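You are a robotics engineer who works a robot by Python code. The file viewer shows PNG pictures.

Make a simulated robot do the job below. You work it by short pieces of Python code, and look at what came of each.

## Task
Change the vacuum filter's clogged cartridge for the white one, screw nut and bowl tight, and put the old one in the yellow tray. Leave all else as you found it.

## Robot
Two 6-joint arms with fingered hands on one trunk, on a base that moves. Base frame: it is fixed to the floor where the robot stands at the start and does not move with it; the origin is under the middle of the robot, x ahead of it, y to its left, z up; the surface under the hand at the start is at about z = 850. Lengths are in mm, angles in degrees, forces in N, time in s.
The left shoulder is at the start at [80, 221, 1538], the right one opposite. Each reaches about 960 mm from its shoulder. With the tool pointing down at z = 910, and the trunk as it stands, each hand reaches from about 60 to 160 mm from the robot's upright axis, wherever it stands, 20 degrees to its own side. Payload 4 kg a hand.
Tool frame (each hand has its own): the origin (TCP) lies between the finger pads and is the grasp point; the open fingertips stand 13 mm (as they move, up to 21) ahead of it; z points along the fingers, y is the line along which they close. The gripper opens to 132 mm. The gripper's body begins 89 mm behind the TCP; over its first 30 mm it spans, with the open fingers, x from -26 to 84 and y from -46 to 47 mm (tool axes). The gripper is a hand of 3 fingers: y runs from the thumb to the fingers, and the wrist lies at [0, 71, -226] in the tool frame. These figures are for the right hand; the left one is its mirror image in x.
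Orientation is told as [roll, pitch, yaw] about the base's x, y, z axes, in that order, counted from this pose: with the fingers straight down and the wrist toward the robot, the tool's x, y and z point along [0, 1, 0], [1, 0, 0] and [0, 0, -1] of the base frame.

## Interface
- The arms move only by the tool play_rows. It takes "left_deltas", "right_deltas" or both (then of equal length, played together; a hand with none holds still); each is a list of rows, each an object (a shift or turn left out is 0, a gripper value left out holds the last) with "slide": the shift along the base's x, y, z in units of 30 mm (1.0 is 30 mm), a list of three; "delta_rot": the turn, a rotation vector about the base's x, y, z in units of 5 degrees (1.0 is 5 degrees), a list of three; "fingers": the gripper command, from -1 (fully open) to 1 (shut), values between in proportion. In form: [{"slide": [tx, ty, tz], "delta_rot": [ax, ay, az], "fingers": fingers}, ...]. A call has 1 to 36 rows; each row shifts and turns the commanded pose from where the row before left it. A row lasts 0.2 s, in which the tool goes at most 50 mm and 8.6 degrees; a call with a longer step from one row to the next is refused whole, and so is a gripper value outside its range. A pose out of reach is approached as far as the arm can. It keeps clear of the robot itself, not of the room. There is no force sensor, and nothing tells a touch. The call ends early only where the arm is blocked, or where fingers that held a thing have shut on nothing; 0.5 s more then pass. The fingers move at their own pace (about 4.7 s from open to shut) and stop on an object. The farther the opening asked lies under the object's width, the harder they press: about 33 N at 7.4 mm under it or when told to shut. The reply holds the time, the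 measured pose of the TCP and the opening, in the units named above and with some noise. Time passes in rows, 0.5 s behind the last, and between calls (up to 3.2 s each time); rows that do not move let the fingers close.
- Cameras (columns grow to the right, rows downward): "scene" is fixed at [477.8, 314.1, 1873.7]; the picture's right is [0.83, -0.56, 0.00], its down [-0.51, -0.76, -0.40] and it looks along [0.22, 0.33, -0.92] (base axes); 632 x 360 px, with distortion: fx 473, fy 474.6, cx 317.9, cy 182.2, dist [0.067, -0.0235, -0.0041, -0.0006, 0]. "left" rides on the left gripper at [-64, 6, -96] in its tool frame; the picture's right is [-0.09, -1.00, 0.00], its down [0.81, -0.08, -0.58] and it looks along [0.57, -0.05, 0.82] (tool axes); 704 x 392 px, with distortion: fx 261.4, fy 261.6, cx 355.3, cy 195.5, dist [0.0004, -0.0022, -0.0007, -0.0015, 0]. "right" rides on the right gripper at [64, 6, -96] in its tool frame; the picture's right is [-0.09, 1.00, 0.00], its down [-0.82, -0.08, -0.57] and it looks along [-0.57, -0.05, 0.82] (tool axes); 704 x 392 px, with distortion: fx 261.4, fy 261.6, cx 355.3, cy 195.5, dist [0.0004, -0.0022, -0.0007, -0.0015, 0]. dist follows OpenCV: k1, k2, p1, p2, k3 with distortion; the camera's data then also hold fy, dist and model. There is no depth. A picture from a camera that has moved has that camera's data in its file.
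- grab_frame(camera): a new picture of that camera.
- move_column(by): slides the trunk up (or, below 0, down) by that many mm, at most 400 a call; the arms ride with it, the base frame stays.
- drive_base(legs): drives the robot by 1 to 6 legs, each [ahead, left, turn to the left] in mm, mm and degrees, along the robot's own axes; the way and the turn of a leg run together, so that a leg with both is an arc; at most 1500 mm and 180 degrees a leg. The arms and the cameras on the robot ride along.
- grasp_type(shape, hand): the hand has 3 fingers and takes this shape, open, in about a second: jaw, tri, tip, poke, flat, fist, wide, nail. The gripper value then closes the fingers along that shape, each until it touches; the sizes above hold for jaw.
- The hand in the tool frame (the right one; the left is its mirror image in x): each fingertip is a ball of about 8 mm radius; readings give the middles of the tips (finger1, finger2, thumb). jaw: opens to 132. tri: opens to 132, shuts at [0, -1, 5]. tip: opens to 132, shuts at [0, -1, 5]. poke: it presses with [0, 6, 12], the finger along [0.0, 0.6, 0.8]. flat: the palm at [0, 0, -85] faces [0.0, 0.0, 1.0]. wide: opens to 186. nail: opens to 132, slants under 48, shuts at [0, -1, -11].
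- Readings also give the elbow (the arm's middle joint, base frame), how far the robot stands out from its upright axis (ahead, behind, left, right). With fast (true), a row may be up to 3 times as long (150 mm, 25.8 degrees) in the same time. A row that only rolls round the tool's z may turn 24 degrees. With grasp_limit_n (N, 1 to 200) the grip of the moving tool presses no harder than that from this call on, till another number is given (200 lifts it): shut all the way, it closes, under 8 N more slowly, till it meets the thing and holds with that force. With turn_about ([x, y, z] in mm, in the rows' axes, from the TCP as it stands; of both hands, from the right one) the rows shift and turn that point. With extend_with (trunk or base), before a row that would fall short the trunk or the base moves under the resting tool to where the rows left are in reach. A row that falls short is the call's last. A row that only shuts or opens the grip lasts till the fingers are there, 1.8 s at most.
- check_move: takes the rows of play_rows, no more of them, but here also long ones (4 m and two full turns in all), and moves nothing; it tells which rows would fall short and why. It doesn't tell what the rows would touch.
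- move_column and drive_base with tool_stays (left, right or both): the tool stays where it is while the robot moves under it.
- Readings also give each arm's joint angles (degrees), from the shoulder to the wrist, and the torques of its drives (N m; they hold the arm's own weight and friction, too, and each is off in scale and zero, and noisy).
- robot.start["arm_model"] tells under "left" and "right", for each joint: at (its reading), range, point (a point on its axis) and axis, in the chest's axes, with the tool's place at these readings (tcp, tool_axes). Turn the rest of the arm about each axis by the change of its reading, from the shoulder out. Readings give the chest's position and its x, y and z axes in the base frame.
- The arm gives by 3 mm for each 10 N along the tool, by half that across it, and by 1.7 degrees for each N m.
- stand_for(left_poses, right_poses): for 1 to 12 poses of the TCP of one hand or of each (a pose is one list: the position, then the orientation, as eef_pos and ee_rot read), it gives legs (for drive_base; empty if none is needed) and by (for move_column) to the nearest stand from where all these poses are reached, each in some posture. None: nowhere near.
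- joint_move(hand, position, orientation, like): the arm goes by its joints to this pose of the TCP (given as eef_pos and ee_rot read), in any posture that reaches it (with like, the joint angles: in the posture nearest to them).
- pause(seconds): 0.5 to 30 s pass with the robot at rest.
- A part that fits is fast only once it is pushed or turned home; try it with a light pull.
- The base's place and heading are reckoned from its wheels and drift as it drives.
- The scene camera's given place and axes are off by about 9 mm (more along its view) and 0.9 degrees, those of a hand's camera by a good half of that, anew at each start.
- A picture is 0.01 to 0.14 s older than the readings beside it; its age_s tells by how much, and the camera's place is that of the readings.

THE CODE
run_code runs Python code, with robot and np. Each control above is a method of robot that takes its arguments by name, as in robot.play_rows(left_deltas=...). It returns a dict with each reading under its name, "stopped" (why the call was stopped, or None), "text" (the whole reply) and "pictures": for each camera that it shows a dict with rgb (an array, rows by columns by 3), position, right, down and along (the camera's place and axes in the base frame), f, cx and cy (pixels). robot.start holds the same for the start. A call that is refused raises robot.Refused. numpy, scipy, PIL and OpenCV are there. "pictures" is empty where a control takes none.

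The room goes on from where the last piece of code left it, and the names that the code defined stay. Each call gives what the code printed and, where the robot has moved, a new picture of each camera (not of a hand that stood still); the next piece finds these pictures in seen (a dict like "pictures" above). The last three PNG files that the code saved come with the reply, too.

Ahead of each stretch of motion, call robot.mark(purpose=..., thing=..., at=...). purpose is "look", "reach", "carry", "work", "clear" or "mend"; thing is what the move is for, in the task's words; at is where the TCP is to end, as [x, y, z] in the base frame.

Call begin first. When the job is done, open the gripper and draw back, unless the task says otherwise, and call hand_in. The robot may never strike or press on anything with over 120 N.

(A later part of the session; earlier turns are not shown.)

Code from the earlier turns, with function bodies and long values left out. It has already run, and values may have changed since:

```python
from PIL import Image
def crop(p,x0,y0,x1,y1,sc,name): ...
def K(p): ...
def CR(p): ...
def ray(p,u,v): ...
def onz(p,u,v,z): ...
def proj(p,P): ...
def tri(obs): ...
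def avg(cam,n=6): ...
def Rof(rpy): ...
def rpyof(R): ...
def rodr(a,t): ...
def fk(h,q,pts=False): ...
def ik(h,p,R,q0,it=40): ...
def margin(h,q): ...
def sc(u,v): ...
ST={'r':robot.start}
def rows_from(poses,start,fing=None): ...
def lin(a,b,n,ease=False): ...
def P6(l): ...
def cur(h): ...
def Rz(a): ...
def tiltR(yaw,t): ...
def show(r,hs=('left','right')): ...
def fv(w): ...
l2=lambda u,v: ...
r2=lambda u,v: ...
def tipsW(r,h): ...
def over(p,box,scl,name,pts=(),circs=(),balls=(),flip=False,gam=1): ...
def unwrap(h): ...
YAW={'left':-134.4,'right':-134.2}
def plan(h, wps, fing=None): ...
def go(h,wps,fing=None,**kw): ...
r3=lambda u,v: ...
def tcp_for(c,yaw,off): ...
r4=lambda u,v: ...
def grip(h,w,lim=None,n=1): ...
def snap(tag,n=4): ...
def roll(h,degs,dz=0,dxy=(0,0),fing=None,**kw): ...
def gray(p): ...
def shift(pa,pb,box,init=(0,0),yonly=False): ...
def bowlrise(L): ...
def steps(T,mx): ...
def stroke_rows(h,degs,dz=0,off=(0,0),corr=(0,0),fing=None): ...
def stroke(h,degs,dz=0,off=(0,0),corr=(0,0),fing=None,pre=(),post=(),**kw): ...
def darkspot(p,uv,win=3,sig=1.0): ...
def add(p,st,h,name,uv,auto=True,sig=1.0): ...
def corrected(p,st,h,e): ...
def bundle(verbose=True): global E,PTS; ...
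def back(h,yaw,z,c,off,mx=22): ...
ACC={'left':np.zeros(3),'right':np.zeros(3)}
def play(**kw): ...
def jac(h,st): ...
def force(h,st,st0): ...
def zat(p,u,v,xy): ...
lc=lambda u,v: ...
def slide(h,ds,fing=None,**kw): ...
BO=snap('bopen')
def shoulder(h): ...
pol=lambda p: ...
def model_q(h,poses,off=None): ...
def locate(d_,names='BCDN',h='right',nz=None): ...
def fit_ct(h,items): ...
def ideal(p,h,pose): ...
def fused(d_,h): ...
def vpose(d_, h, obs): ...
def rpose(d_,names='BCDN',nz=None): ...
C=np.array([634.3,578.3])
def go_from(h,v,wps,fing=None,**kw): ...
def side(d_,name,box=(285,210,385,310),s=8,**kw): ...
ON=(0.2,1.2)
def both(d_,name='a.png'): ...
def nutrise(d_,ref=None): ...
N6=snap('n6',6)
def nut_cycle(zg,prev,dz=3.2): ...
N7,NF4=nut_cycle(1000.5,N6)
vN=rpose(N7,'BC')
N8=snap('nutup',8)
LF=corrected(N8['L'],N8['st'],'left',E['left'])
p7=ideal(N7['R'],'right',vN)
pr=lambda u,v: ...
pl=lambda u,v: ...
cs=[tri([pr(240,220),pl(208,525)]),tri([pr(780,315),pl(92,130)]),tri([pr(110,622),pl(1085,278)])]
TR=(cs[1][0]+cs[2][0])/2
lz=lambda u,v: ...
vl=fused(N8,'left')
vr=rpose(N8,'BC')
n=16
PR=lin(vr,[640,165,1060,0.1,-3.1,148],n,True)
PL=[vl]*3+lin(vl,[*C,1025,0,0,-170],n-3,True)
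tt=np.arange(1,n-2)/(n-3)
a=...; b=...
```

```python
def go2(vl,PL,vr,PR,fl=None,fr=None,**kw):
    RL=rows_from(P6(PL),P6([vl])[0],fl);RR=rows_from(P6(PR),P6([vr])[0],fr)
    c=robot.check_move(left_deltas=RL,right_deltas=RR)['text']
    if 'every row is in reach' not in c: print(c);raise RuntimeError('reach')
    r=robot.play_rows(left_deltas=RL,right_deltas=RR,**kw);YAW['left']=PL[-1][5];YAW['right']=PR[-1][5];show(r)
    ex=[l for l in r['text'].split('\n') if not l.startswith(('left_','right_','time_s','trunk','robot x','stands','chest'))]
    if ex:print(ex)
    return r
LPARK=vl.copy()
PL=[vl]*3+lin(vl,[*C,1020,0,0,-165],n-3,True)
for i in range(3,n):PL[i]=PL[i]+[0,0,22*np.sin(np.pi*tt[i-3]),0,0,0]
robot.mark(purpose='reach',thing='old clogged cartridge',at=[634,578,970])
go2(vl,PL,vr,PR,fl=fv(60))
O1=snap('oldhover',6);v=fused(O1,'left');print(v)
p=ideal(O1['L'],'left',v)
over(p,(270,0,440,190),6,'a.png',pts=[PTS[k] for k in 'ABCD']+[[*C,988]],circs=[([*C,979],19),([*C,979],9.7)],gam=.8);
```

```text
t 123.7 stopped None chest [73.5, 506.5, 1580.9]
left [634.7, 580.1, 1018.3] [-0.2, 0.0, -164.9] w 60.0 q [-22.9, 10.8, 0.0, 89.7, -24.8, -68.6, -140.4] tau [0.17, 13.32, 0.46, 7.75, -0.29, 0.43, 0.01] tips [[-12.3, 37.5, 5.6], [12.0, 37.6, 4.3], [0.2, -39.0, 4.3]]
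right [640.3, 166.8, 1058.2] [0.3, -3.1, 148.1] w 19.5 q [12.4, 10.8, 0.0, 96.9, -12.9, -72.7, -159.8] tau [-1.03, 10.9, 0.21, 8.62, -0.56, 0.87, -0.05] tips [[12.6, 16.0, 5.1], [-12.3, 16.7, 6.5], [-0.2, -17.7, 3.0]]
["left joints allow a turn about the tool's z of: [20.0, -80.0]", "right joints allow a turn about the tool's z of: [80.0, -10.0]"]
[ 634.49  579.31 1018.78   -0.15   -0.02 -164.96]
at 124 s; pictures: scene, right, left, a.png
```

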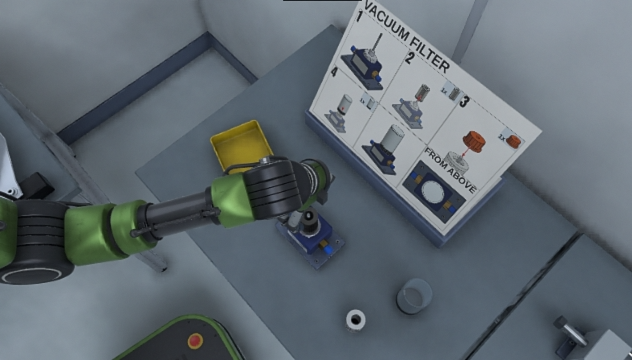

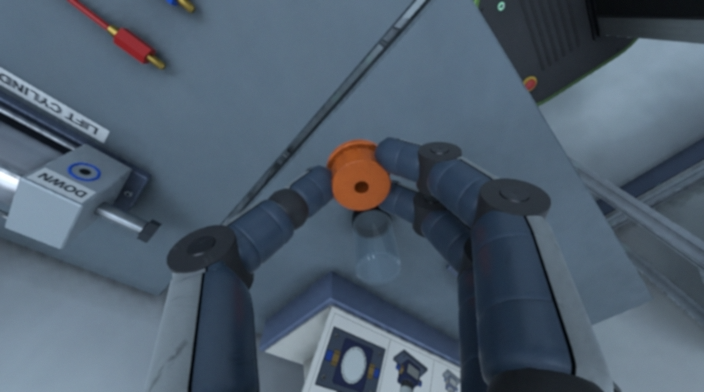

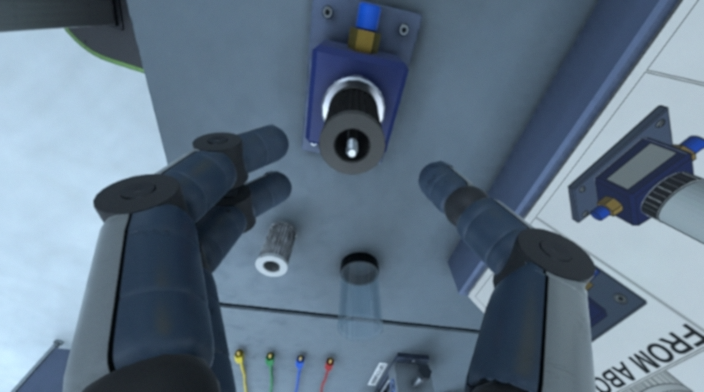

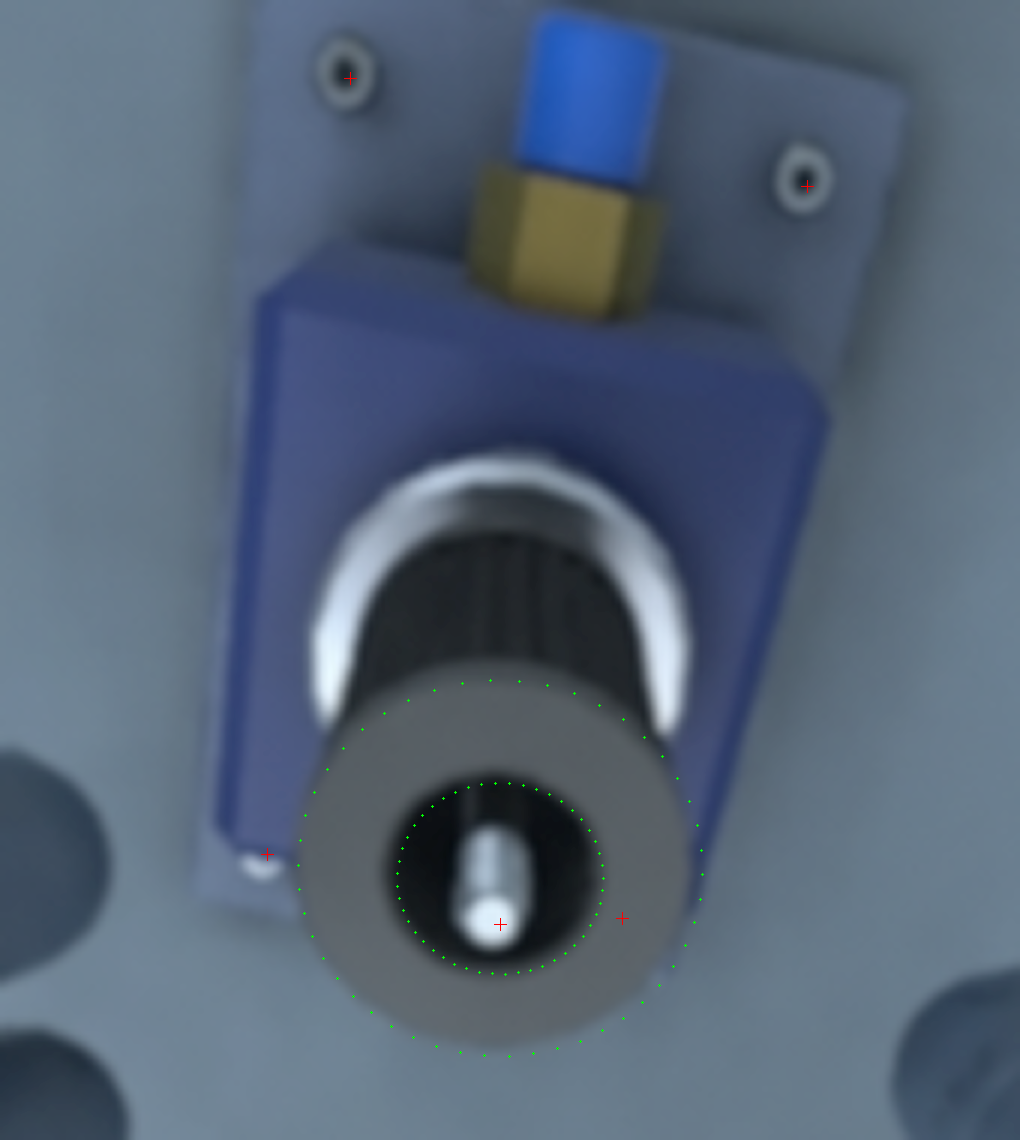

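```python
def tipball(d_,h,box,s=5):
    v=fused(d_,h);p=ideal(d_['R' if h=='right' else 'L'],h,v)
    return over(p,box,s,None,balls=[(v[:3]+Rof(v[3:])@np.array(t),7.5) for t in d_['st'][h+'_fingertips']],gam=.7)
a=tipball(O1,'left',(220,110,490,230));b=tipball(BO,'right',(220,110,490,230))[:,::-1]
Image.fromarray(np.vstack([a,b])).save('a.png')
```

```text
at 124 s; pictures: a.png
```

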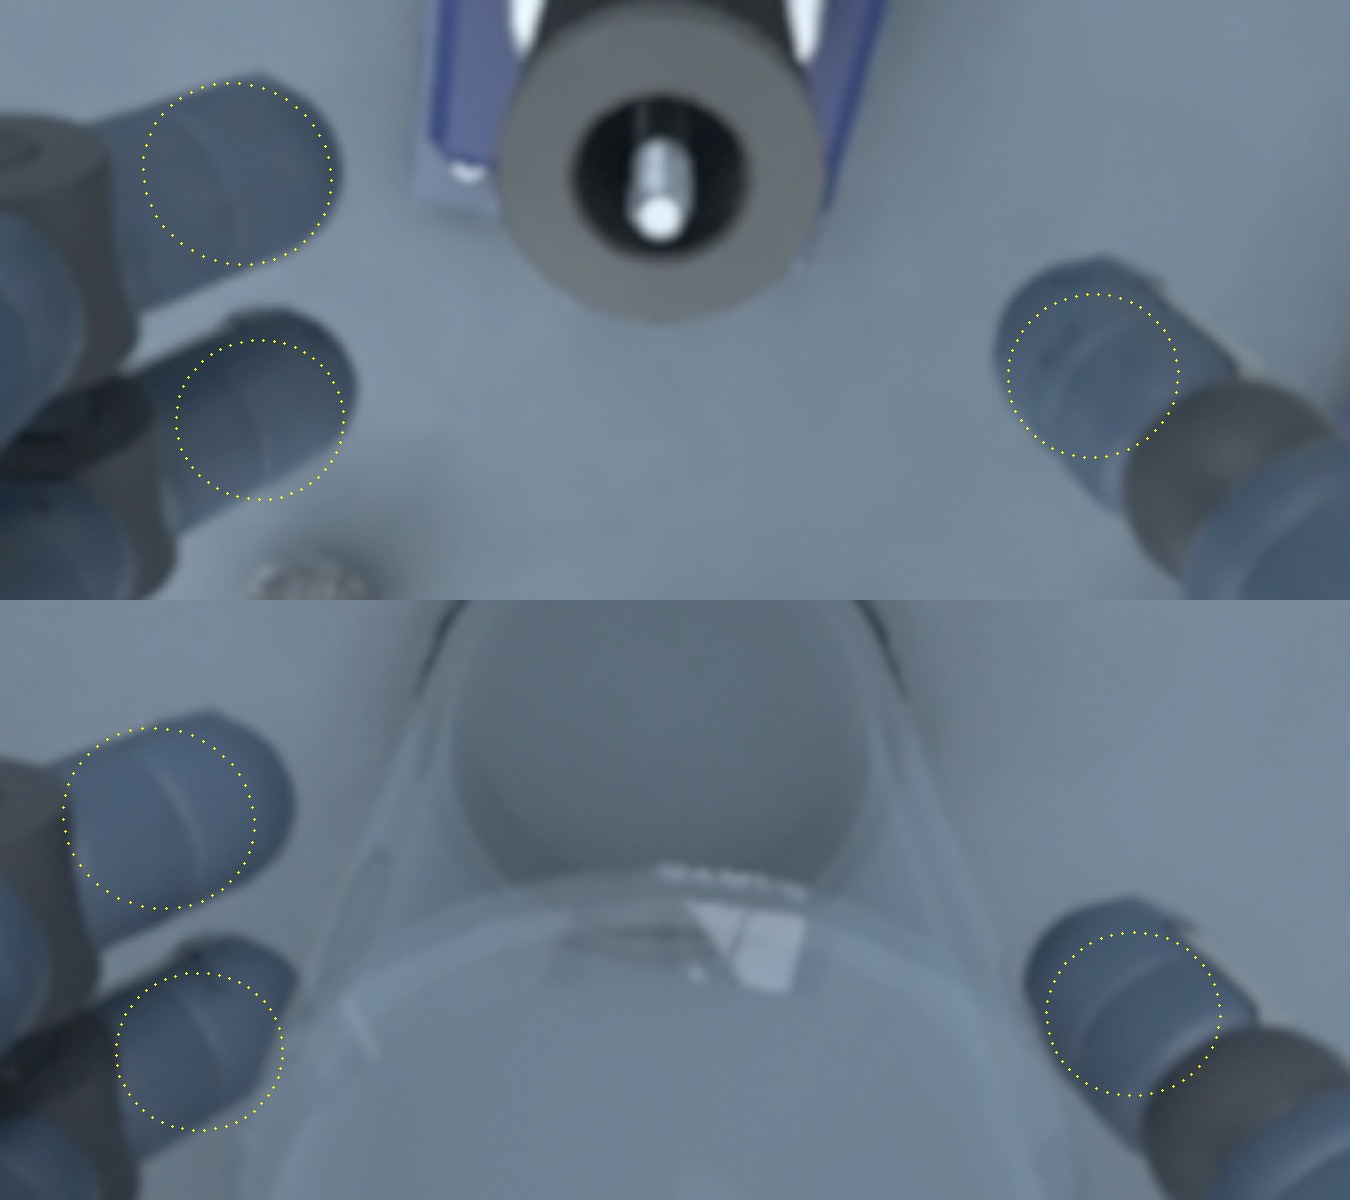

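```python
cc=onz(p,270+493/6-.5,871/6-.5,979.5);print(cc,onz(p,270+493/6-.5,922/6-.5,988))
OC=(0,1.0)
go_from('left',v,[([*tcp_for(cc,-165,OC),970,0,0,-165],5,True)],fing=fv(54))
O2=snap('oldaround',6)
def lpose(d_,names='AD'):
    lo=locate(d_,names,h='left');return vpose(d_,'left',[(PTS[k],lo[k][1]) for k in lo])
v=lpose(O2);print(v,fused(O2,'left'))
p=ideal(O2['L'],'left',v)
over(p,(270,60,440,250),5,'a.png',pts=[[*C,988]],circs=[([*C,979],19),([*C,979],9.7)],gam=.8);
```

```text
[633.17 579.34 979.5 ] [633.62 578.34 988.  ]
t 125.1 stopped None chest [73.5, 506.4, 1580.9]
left [634.9, 578.7, 971.5] [0.1, 0.1, -164.9] w 53.3 q [-22.9, 10.6, 0.0, 82.0, -26.4, -61.2, -136.4] tau [-0.11, 13.53, 0.57, 7.7, -0.37, 0.45, 0.04] tips [[-11.9, 34.2, 5.4], [12.5, 35.0, 5.0], [0.5, -34.9, 4.1]]
["left joints allow a turn about the tool's z of: [20.0, -110.0]"]
[ 634.68  578.32  970.79    0.12    0.09 -164.97] [ 634.93  578.65  971.27    0.09    0.11 -164.91]
at 125 s; pictures: scene, left, a.png
```

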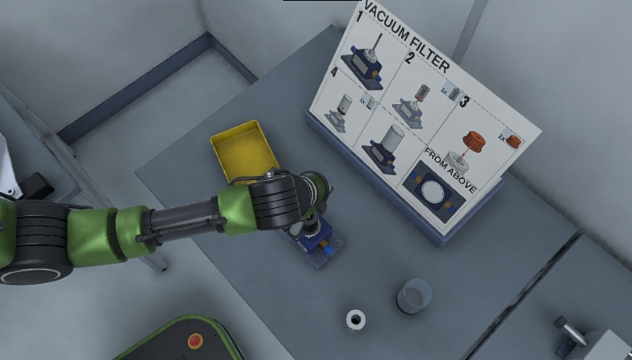

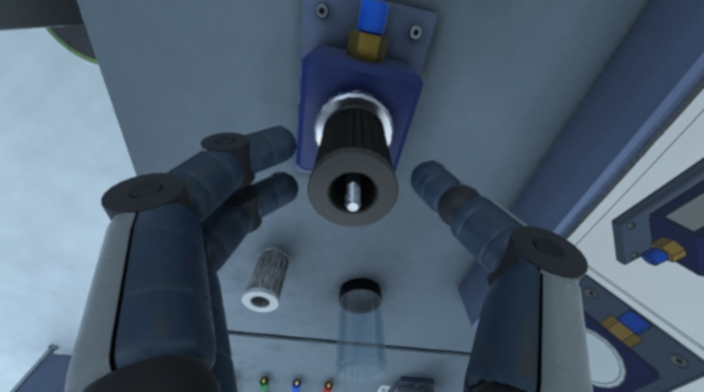

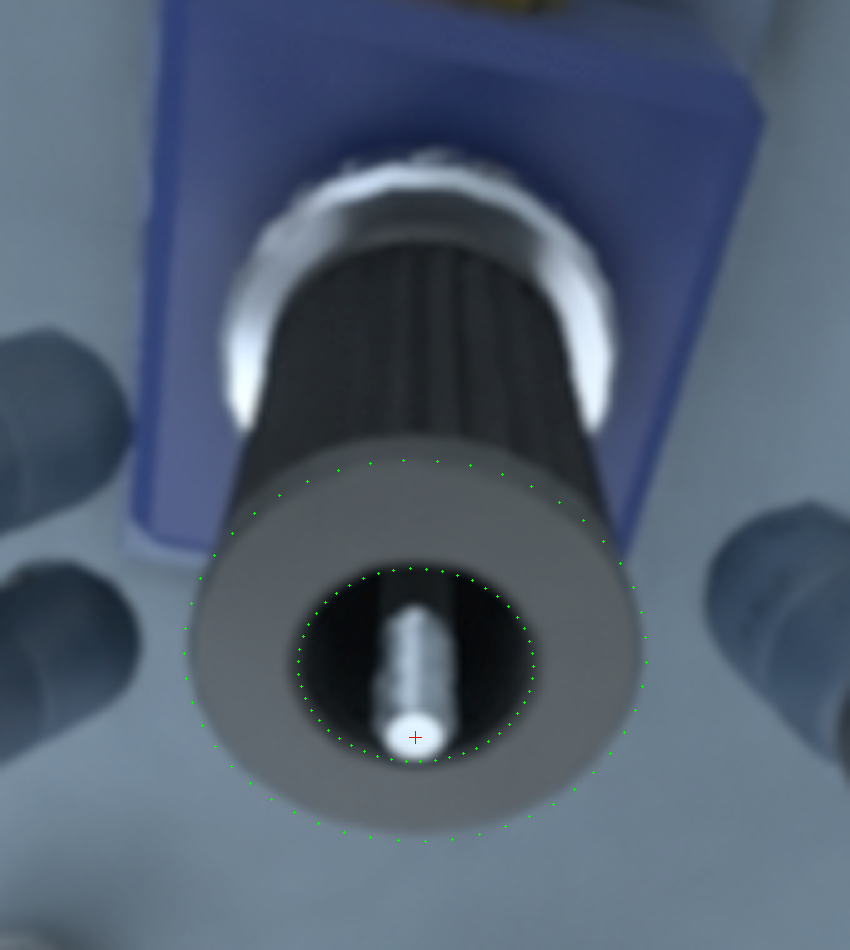

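```python
grip('left',0,16);O3=snap('oldgrip',6);vO=lpose(O3);print(vO,force('left',O3['st'],O2['st']))
robot.mark(purpose='carry',thing='old clogged cartridge to the yellow tray',at=[612,816,902])
slide('left',[[0,0,2],[0,0,4],[0,0,6]]);O4=snap('oldup',6);print(lpose(O4),force('left',O4['st'],O2['st']))
Image.fromarray(np.hstack([over(d_['L'],(280,60,430,250),5,None,gam=.8) for d_ in(O3,O4)])).save('a.png')
print(ST['r']['right_gripper_width'])
```

```text
t 126.8 stopped None chest [73.6, 506.3, 1580.9]
left [635.0, 578.7, 971.4] [0.1, 0.1, -165.0] w 32.1 q [-22.9, 10.6, 0.0, 82.0, -26.4, -61.1, -136.4] tau [0.06, 13.34, 0.62, 7.97, -0.29, 0.41, -0.01] tips [[-11.6, 23.8, 5.1], [12.5, 25.0, 5.2], [-0.3, -22.2, 3.1]]
[ 634.86  578.21  970.7     0.13    0.1  -165.02] [-0.53  0.05  0.51 -0.02  0.   -0.06]
t 127.9 stopped None chest [73.5, 506.3, 1580.9]
left [634.9, 578.8, 983.0] [0.1, 0.1, -165.0] w 32.0 q [-22.9, 10.5, 0.0, 84.1, -25.9, -63.0, -137.5] tau [0.12, 13.93, 0.51, 8.12, -0.28, 0.33, -0.02] tips [[-12.9, 22.7, 5.4], [12.5, 25.0, 5.2], [-0.3, -22.2, 3.1]]
[ 635.13  577.9   982.62    0.08    0.2  -165.07] [-1.04  0.09  1.66 -0.03  0.02 -0.04]
19.6
at 128 s; pictures: scene, left, a.png
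```

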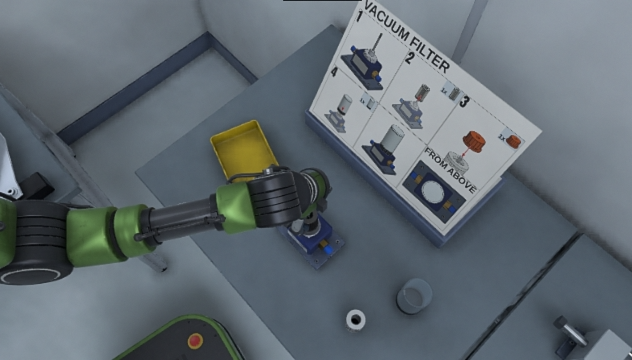

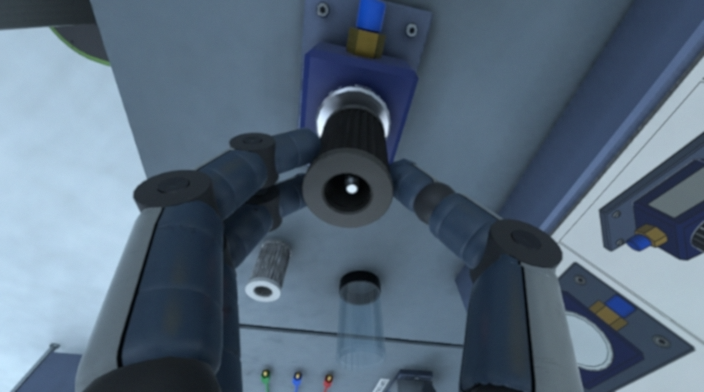

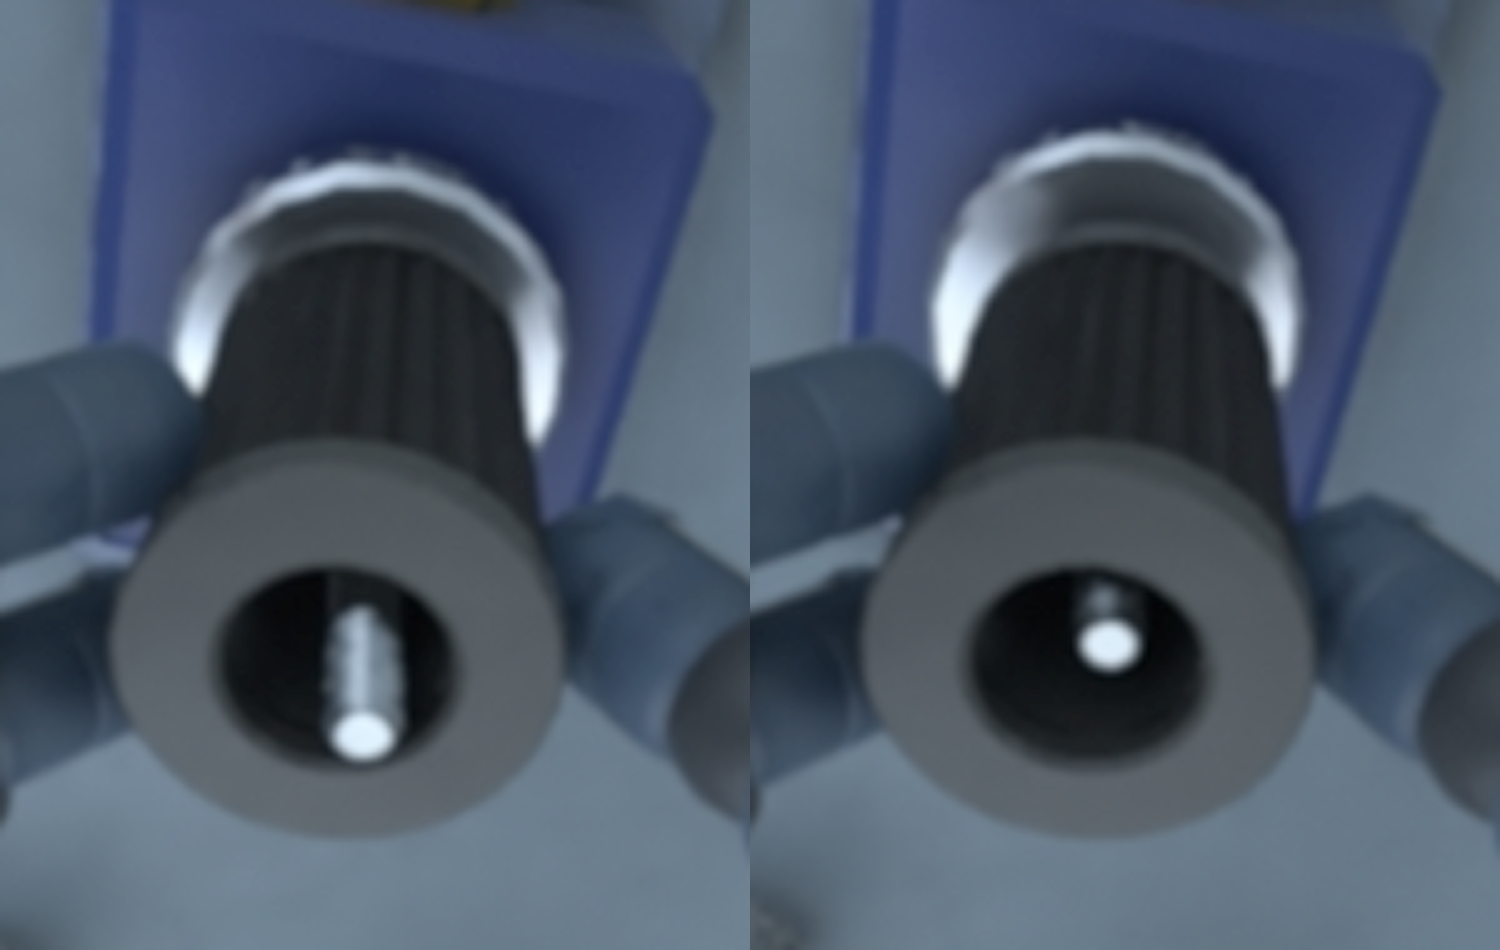

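```python
v=lpose(O4);x,y=v[:2]
go_from('left',v,[([x,y,1048,0,0,-165],4),([x,y+12,1058,0,0,-165],1),([x-5,y+70,1054,0,0,-162],2),([617,770,1000,0,0,-155],4),([612,810,955,0,0,-152],2),([612,815,928,0,0,-152],2),([612,815,909,0,0,-152],3)])
O5=snap('oldtray0',6);v=fused(O5,'left');print(v)
slide('left',[[0,0,(901.5-v[2])*.55],[0,0,(901.5-v[2])*.45]]);O6=snap('oldtray1',6);print(fused(O6,'left'),force('left',O6['st'],O5['st']),shift(O5['L'],O6['L'],(315,165,380,222)))
```

```text
t 131.8 stopped None chest [72.5, 508.3, 1581.6]
left [610.9, 816.3, 908.1] [0.2, -0.3, -152.2] w 32.1 q [6.9, 4.6, 0.0, 78.9, -17.4, -46.8, -152.0] tau [0.13, 11.54, 0.57, 7.59, -0.23, 0.56, 0.05] tips [[-12.1, 21.9, 4.9], [11.3, 23.0, 4.7], [0.2, -23.1, 2.5]]
["left joints allow a turn about the tool's z of: [10.0, -330.0]"]
[ 611.09  815.73  908.1     0.18   -0.3  -152.15]
t 132.5 stopped None chest [73.6, 507.4, 1581.9]
left [610.7, 816.1, 904.0] [0.2, -0.2, -152.2] w 31.9 q [6.9, 4.9, 0.0, 77.8, -17.6, -45.9, -151.7] tau [0.22, 9.75, 0.54, 6.04, -0.13, 0.34, 0.08] tips [[-12.0, 22.3, 3.5], [11.3, 23.0, 4.7], [-0.2, -24.0, 3.1]]
[ 610.92  815.66  904.01    0.19   -0.16 -152.21] [ 0.19  0.05 -4.03 -0.   -0.    0.04] [0.65 0.62]
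at 132 s; pictures: scene, left
```

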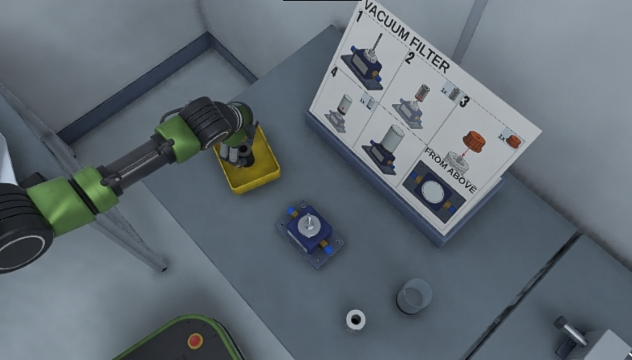

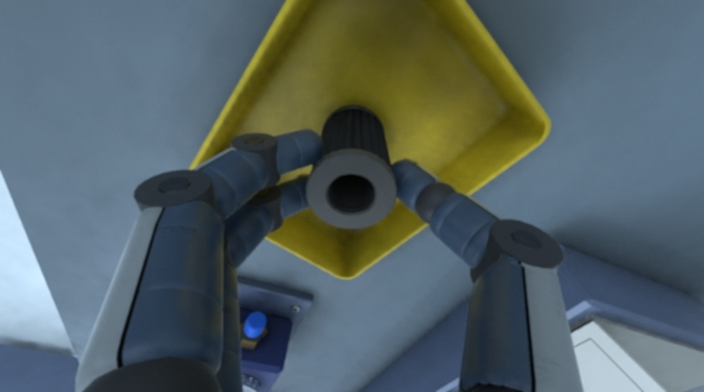

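```python
robot.mark(purpose='clear',thing='old clogged cartridge',at=[611,816,950])
grip('left',56)
pw=ideal(O2['L'],'left',lpose(O2));uvw=darkspot(O2['L'],(260,302),4,3);Wl=onz(pw,*uvw,908);print(uvw,Wl)
robot.mark(purpose='reach',thing='white cartridge',at=[606,368,900])
v=cur('left');x,y=v[:2]
go_from('left',v,[([x,y,915,0,0,-152],1),([x,y,950,0,0,-152],2),([610,780,985,0,0,-154],2),([609,680,1028,0,0,-158],3),([608,520,1030,0,0,-164],4),([606,420,995,0,0,-168],3),([606,375,962,0,0,-170],2),([607,368,948,0,0,-170],2)])
W1=snap('whitehover',6);v=fused(W1,'left');p=ideal(W1['L'],'left',v);print(v)
over(p,(290,70,420,200),7,'a.png',circs=[([606,368,908],19),([606,368,908],9.7),([606,368,848.5],19)],gam=.9);
```

```text
t 133.7 stopped None chest [73.9, 507.6, 1581.8]
left [609.0, 815.9, 901.4] [0.2, -0.3, -152.2] w 56.1 q [7.0, 4.8, 0.0, 77.5, -17.7, -45.6, -151.6] tau [-0.02, 11.63, 0.43, 7.36, -0.15, 0.48, 0.02] tips [[-12.2, 34.2, 6.0], [11.9, 34.8, 4.6], [-0.6, -36.5, 4.8]]
[258.19 300.94] [604.66 368.47 908.  ]
t 137.9 stopped None chest [73.7, 505.5, 1581.1]
left [607.4, 368.8, 948.7] [-0.1, 0.2, -169.7] w 56.2 q [-44.7, 27.8, 0.0, 52.8, -37.3, -60.2, -112.7] tau [-0.37, 18.46, 0.53, 7.42, -0.45, 0.29, 0.06] tips [[-12.1, 35.9, 5.6], [12.2, 35.7, 5.5], [-0.6, -36.5, 4.8]]
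["left joints allow a turn about the tool's z of: [40.0, -40.0]"]
[ 607.65  368.38  949.17   -0.18    0.22 -169.76]
at 138 s; pictures: scene, left, a.png
```

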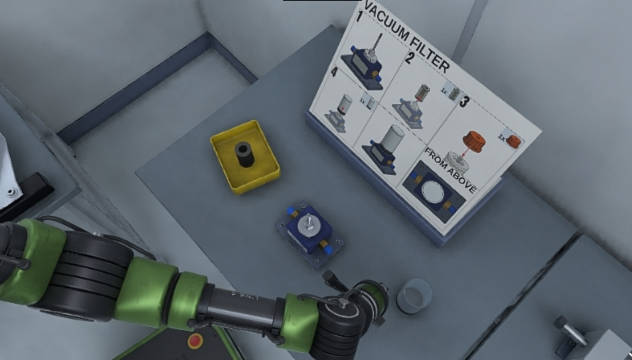

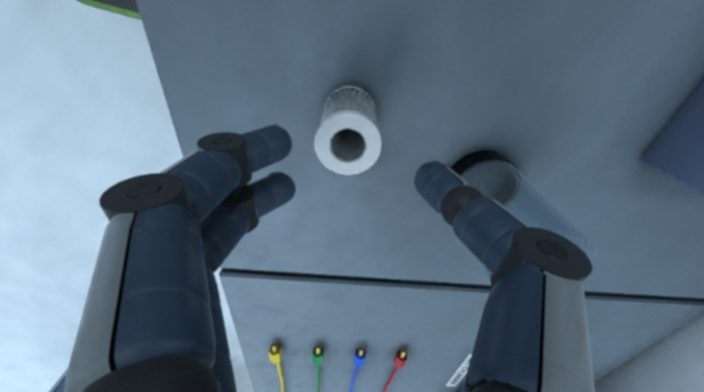

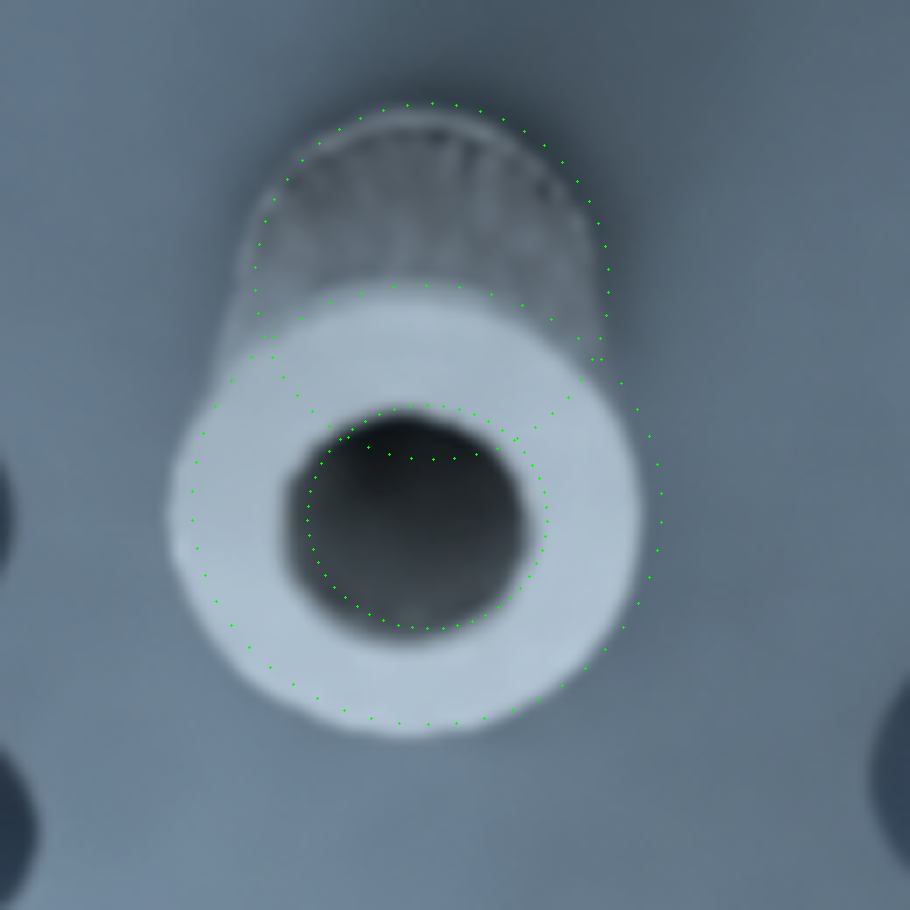

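```python
cw=onz(p,290+406/7-.5,70+528/7-.5,908.5);print(cw);OC=(0,1.5)
go_from('left',v,[([*tcp_for(cw,-170,OC),900,0,0,-170],5,True)],fing=fv(52))
W2=snap('whitearound',4);v=fused(W2,'left');p=ideal(W2['L'],'left',v);uv=darkspot(W2['L'],(352,192),8,11);cw2=onz(p,*uv,908.5);o=Rof(v[3:]).T@(cw2-v[:3]);print(v,uv,cw2,o)
if abs(o[0])<2.5 and abs(o[1]-1.5)<2.5:
    grip('left',0,16);W3=snap('whitegrip',6);print(fused(W3,'left'),force('left',W3['st'],W2['st']))
    Image.fromarray(np.hstack([over(d_['L'],(280,60,430,250),5,None,gam=.9) for d_ in(W2,W3)])).save('a.png')
```

```text
[604.41 367.19 908.5 ]
t 140.0 stopped None chest [73.8, 505.2, 1581.1]
left [606.9, 366.9, 900.5] [0.2, 0.0, -170.2] w 51.2 q [-44.6, 32.8, 0.0, 35.8, -42.0, -50.5, -104.1] tau [0.47, 18.72, 0.52, 7.13, -0.25, 0.05, -0.06] tips [[-11.2, 33.3, 5.6], [12.0, 33.6, 6.2], [0.0, -34.7, 4.3]]
["left joints allow a turn about the tool's z of: [40.0, -10.0]"]
[ 607.35  365.71  900.92    0.2    -0.05 -170.19] [344.06 184.06] [602.55 368.97 908.5 ] [-4.    4.18 -7.59]
at 140 s; pictures: scene, left
```

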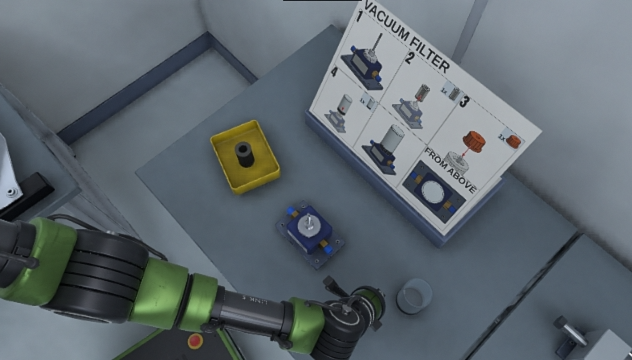

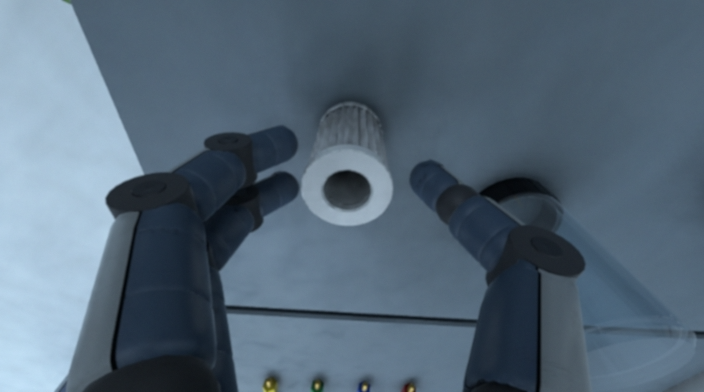

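```python
cw2=onz(p,347,190.5,908.5);o=Rof(v[3:]).T@(cw2-v[:3]);print(o)
e=Rof(v[3:])@np.array([-1.0,1.0,0])
r=robot.play_rows(left_deltas=[{'slide':list(e/30)},{'fingers':1.0}],grasp_limit_n=16);show(r)
W3=snap('whitegrip',6);print(fused(W3,'left'),force('left',W3['st'],W2['st']))
Image.fromarray(np.hstack([over(d_['L'],(295,80,415,240),4,None,gam=.9) for d_ in(W2,W3,O2)])).save('a.png')
```

```text
[-0.96  2.77 -7.58]
t 141.6 stopped None chest [73.8, 505.3, 1581.1]
left [606.8, 368.7, 900.4] [0.2, -0.1, -170.2] w 29.7 q [-44.6, 32.1, 0.0, 37.1, -41.6, -50.9, -104.6] tau [0.1, 19.09, 0.59, 7.17, -0.36, 0.12, 0.01] tips [[-11.2, 21.8, 4.6], [12.3, 22.7, 5.8], [-0.1, -23.1, 3.4]]
right [641.4, 165.7, 1056.6] [0.2, -3.0, 148.1] w 20.1 q [12.4, 10.7, 0.0, 96.9, -12.9, -72.7, -159.8] tau [-0.87, 11.01, 0.12, 8.36, -0.44, 0.99, -0.02] tips [[12.6, 16.0, 5.1], [-11.5, 16.1, 5.0], [0.5, -18.1, 2.8]]
[ 606.85  367.9   899.98    0.14   -0.14 -170.22] [ 0.37 -0.35  0.04  0.02 -0.03  0.03]
at 142 s; pictures: scene, left, a.png
```

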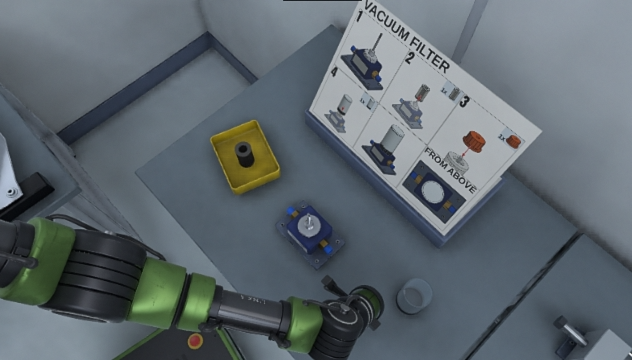

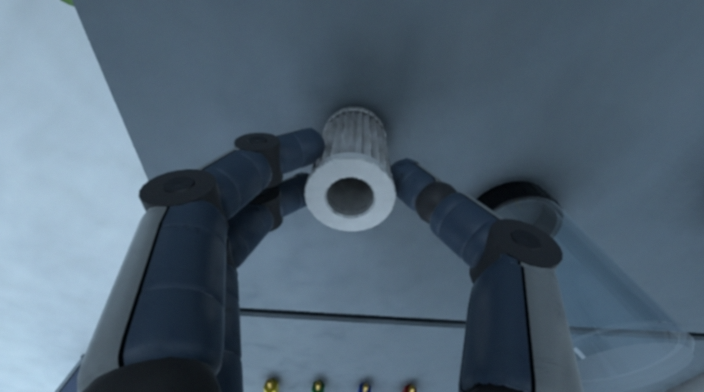

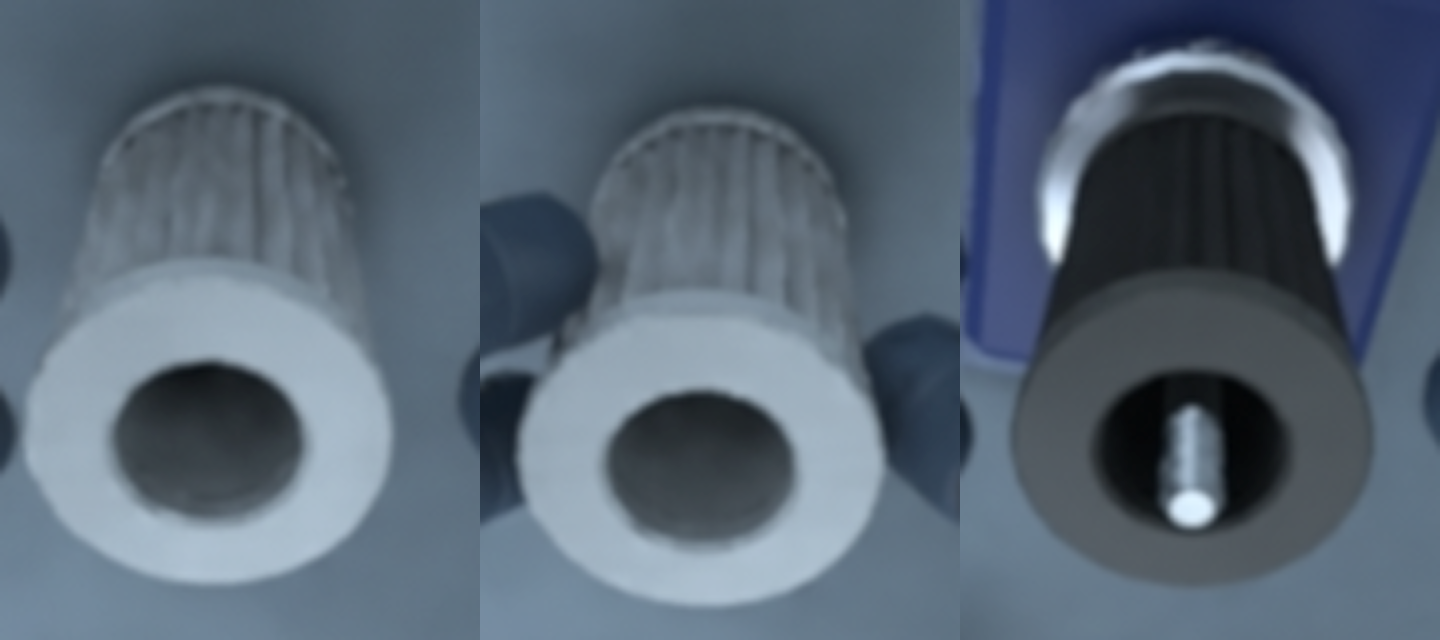

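```python
robot.mark(purpose='carry',thing='white cartridge onto the rod',at=[635,578,970])
vl=fused(W3,'left');vr=fused(W3,'right');x,y=vl[:2];tg=tcp_for(C,-165,(0.7,1.2))
def path(a,wps):
    L=[]
    for w in wps: L+=lin(a,w[0],w[1],w[2] if len(w)>2 else False);a=np.array(w[0],float)
    return L
PL=path(vl,[([x,y,910,0,0,-170],1),([x,y+3,945,0,0,-170],2),([612,420,1020,0,0,-169],4),([624,505,1056,0,0,-167],3),([633,562,1056,0,0,-165],2),([*tg,1049,0,0,-165],2)])
PR=[vr]*4+lin(vr,[660,355,1085,0.1,-3.1,167],len(PL)-4,True)
go2(vl,PL,vr,PR)
W4=snap('whiteover',6);vl=lpose(W4);vr=rpose(W4,'BC');print(vl,fused(W4,'left'),vr,fused(W4,'right'))
pL=ideal(W4['L'],'left',vl);pR=ideal(W4['R'],'right',vr)
zb=vl[2]-51.5
over(pL,(295,50,415,240),5,'a.png',circs=[([*C,zb],19),([*C,zb+60],19),([*C,zb+60],9.7),([*C,919],25)]);
over(pR,(310,170,460,370),5,'b.png',circs=[([*C,zb],19),([*C,zb+60],19),([*C,919],25)],pts=[[*C,988]]+[PTS[k] for k in 'BC'],flip=True,gam=.8);
```

```text
t 145.8 stopped None chest [72.2, 507.9, 1580.9]
left [635.4, 577.7, 1048.2] [-0.3, 0.1, -164.7] w 29.7 q [-23.0, 11.4, 0.0, 93.9, -24.5, -73.1, -142.2] tau [-0.45, 13.01, 0.64, 8.16, -0.32, 0.35, 0.04] tips [[-12.0, 20.9, 5.3], [11.2, 23.4, 5.4], [-0.1, -23.1, 3.4]]
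right [658.1, 354.2, 1085.6] [0.0, -3.3, 166.7] w 19.8 q [-9.3, 13.0, 0.0, 98.7, -14.1, -77.6, -157.8] tau [-0.27, 11.69, -0.04, 8.35, -0.46, 0.93, -0.13] tips [[12.6, 16.0, 5.1], [-11.5, 16.1, 5.0], [0.5, -18.1, 2.8]]
["left joints allow a turn about the tool's z of: [20.0, -80.0]", "right joints allow a turn about the tool's z of: [80.0, -10.0]"]
[ 635.39  578.61 1048.23   -0.35    0.1  -164.72] [ 635.38  578.44 1048.48   -0.34    0.1  -164.7 ] [ 657.56  356.59 1085.12   -0.05   -3.38  166.75] [ 658.09  355.4  1085.89   -0.02   -3.25  166.78]
at 146 s; pictures: scene, right, left, a.png, b.png
```

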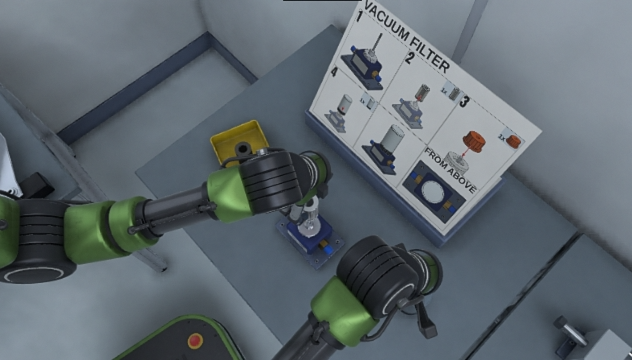

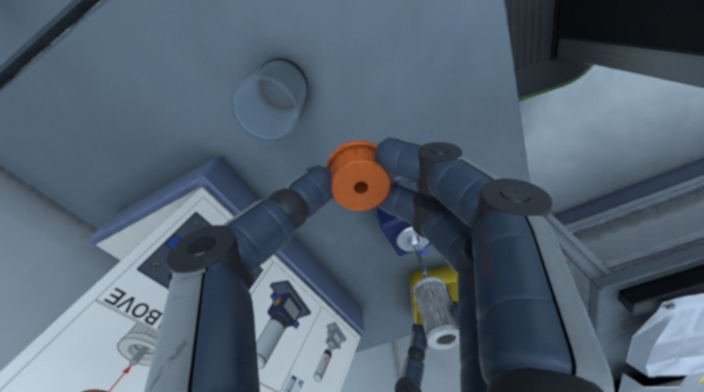

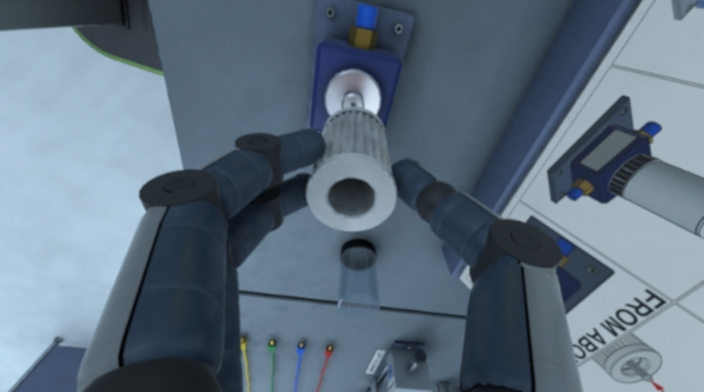

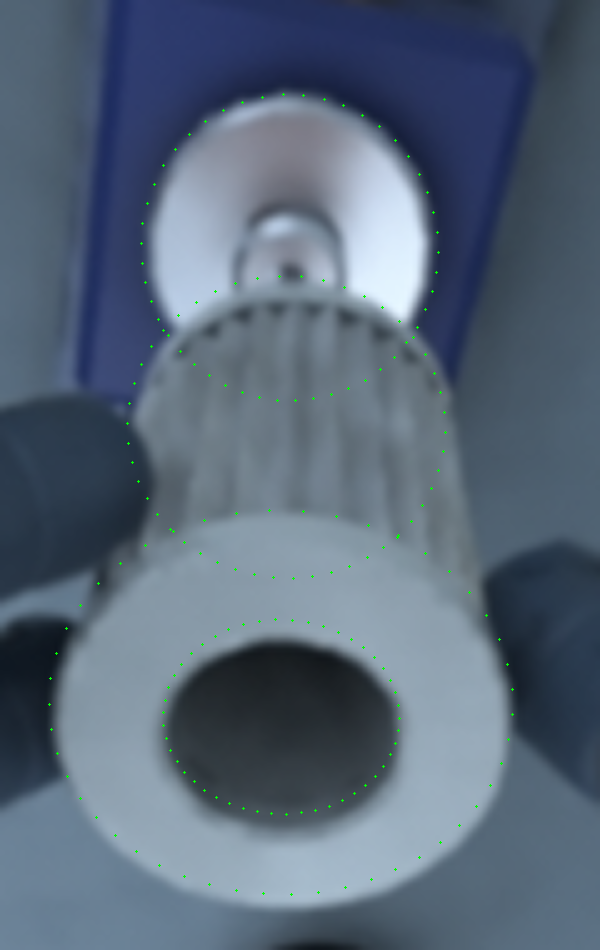

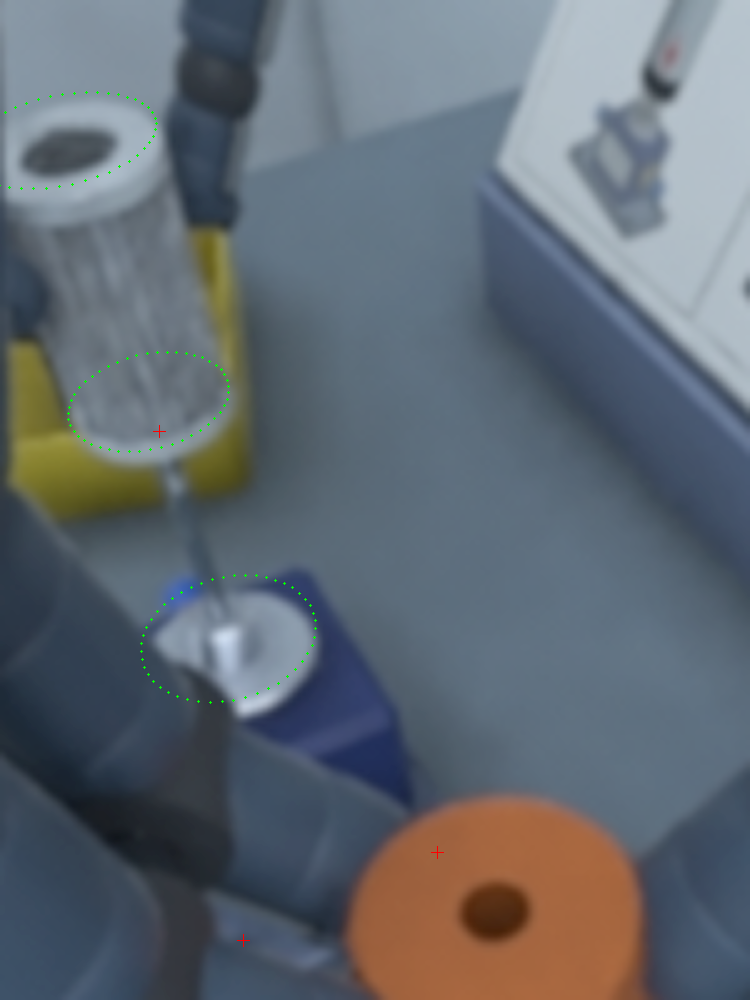

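```python
e=Rof(vl[3:])@np.array([-1.6,0.5,0]);x,y=vl[:2]+e[:2]
go_from('left',vl,[([x,y,1040,0,0.1,-165],1),([x,y,990,0,0.1,-165],4),([x,y,984,0,0.1,-165],1)])
W5=snap('whitemid',6);vl=lpose(W5);print(vl,force('left',W5['st'],O4['st']))
pL=ideal(W5['L'],'left',vl);zb=vl[2]-51.5
v4=lpose(O4);z4=v4[2]-51.5
Image.fromarray(np.hstack([over(pL,(295,70,415,240),5,None,circs=[([*C,zb],19),([*C,zb+60],19),([*C,zb+60],9.7),([*C,919],25)],pts=[[*C,988]]),over(ideal(O4['L'],'left',v4),(295,70,415,240),5,None,circs=[([*C,z4],19),([*C,z4+60],19),([*C,z4+60],9.7),([*C,919],25)],pts=[[*C,988]],gam=.7)])).save('a.png')
```

```text
t 147.5 stopped None chest [72.1, 507.9, 1580.9]
left [634.0, 579.5, 983.9] [0.2, -0.1, -165.2] w 29.7 q [-22.7, 10.4, 0.0, 84.4, -25.4, -63.2, -138.0] tau [-0.02, 12.91, 0.61, 8.05, -0.33, 0.52, 0.04] tips [[-12.0, 20.9, 5.3], [11.2, 23.4, 5.4], [-0.1, -23.1, 3.4]]
["left joints allow a turn about the tool's z of: [20.0, -100.0]"]
[ 634.12  579.08  983.74    0.22   -0.07 -165.17] [ 1.11 -0.14 -1.96  0.01 -0.04  0.01]
at 147 s; pictures: scene, left, a.png
```

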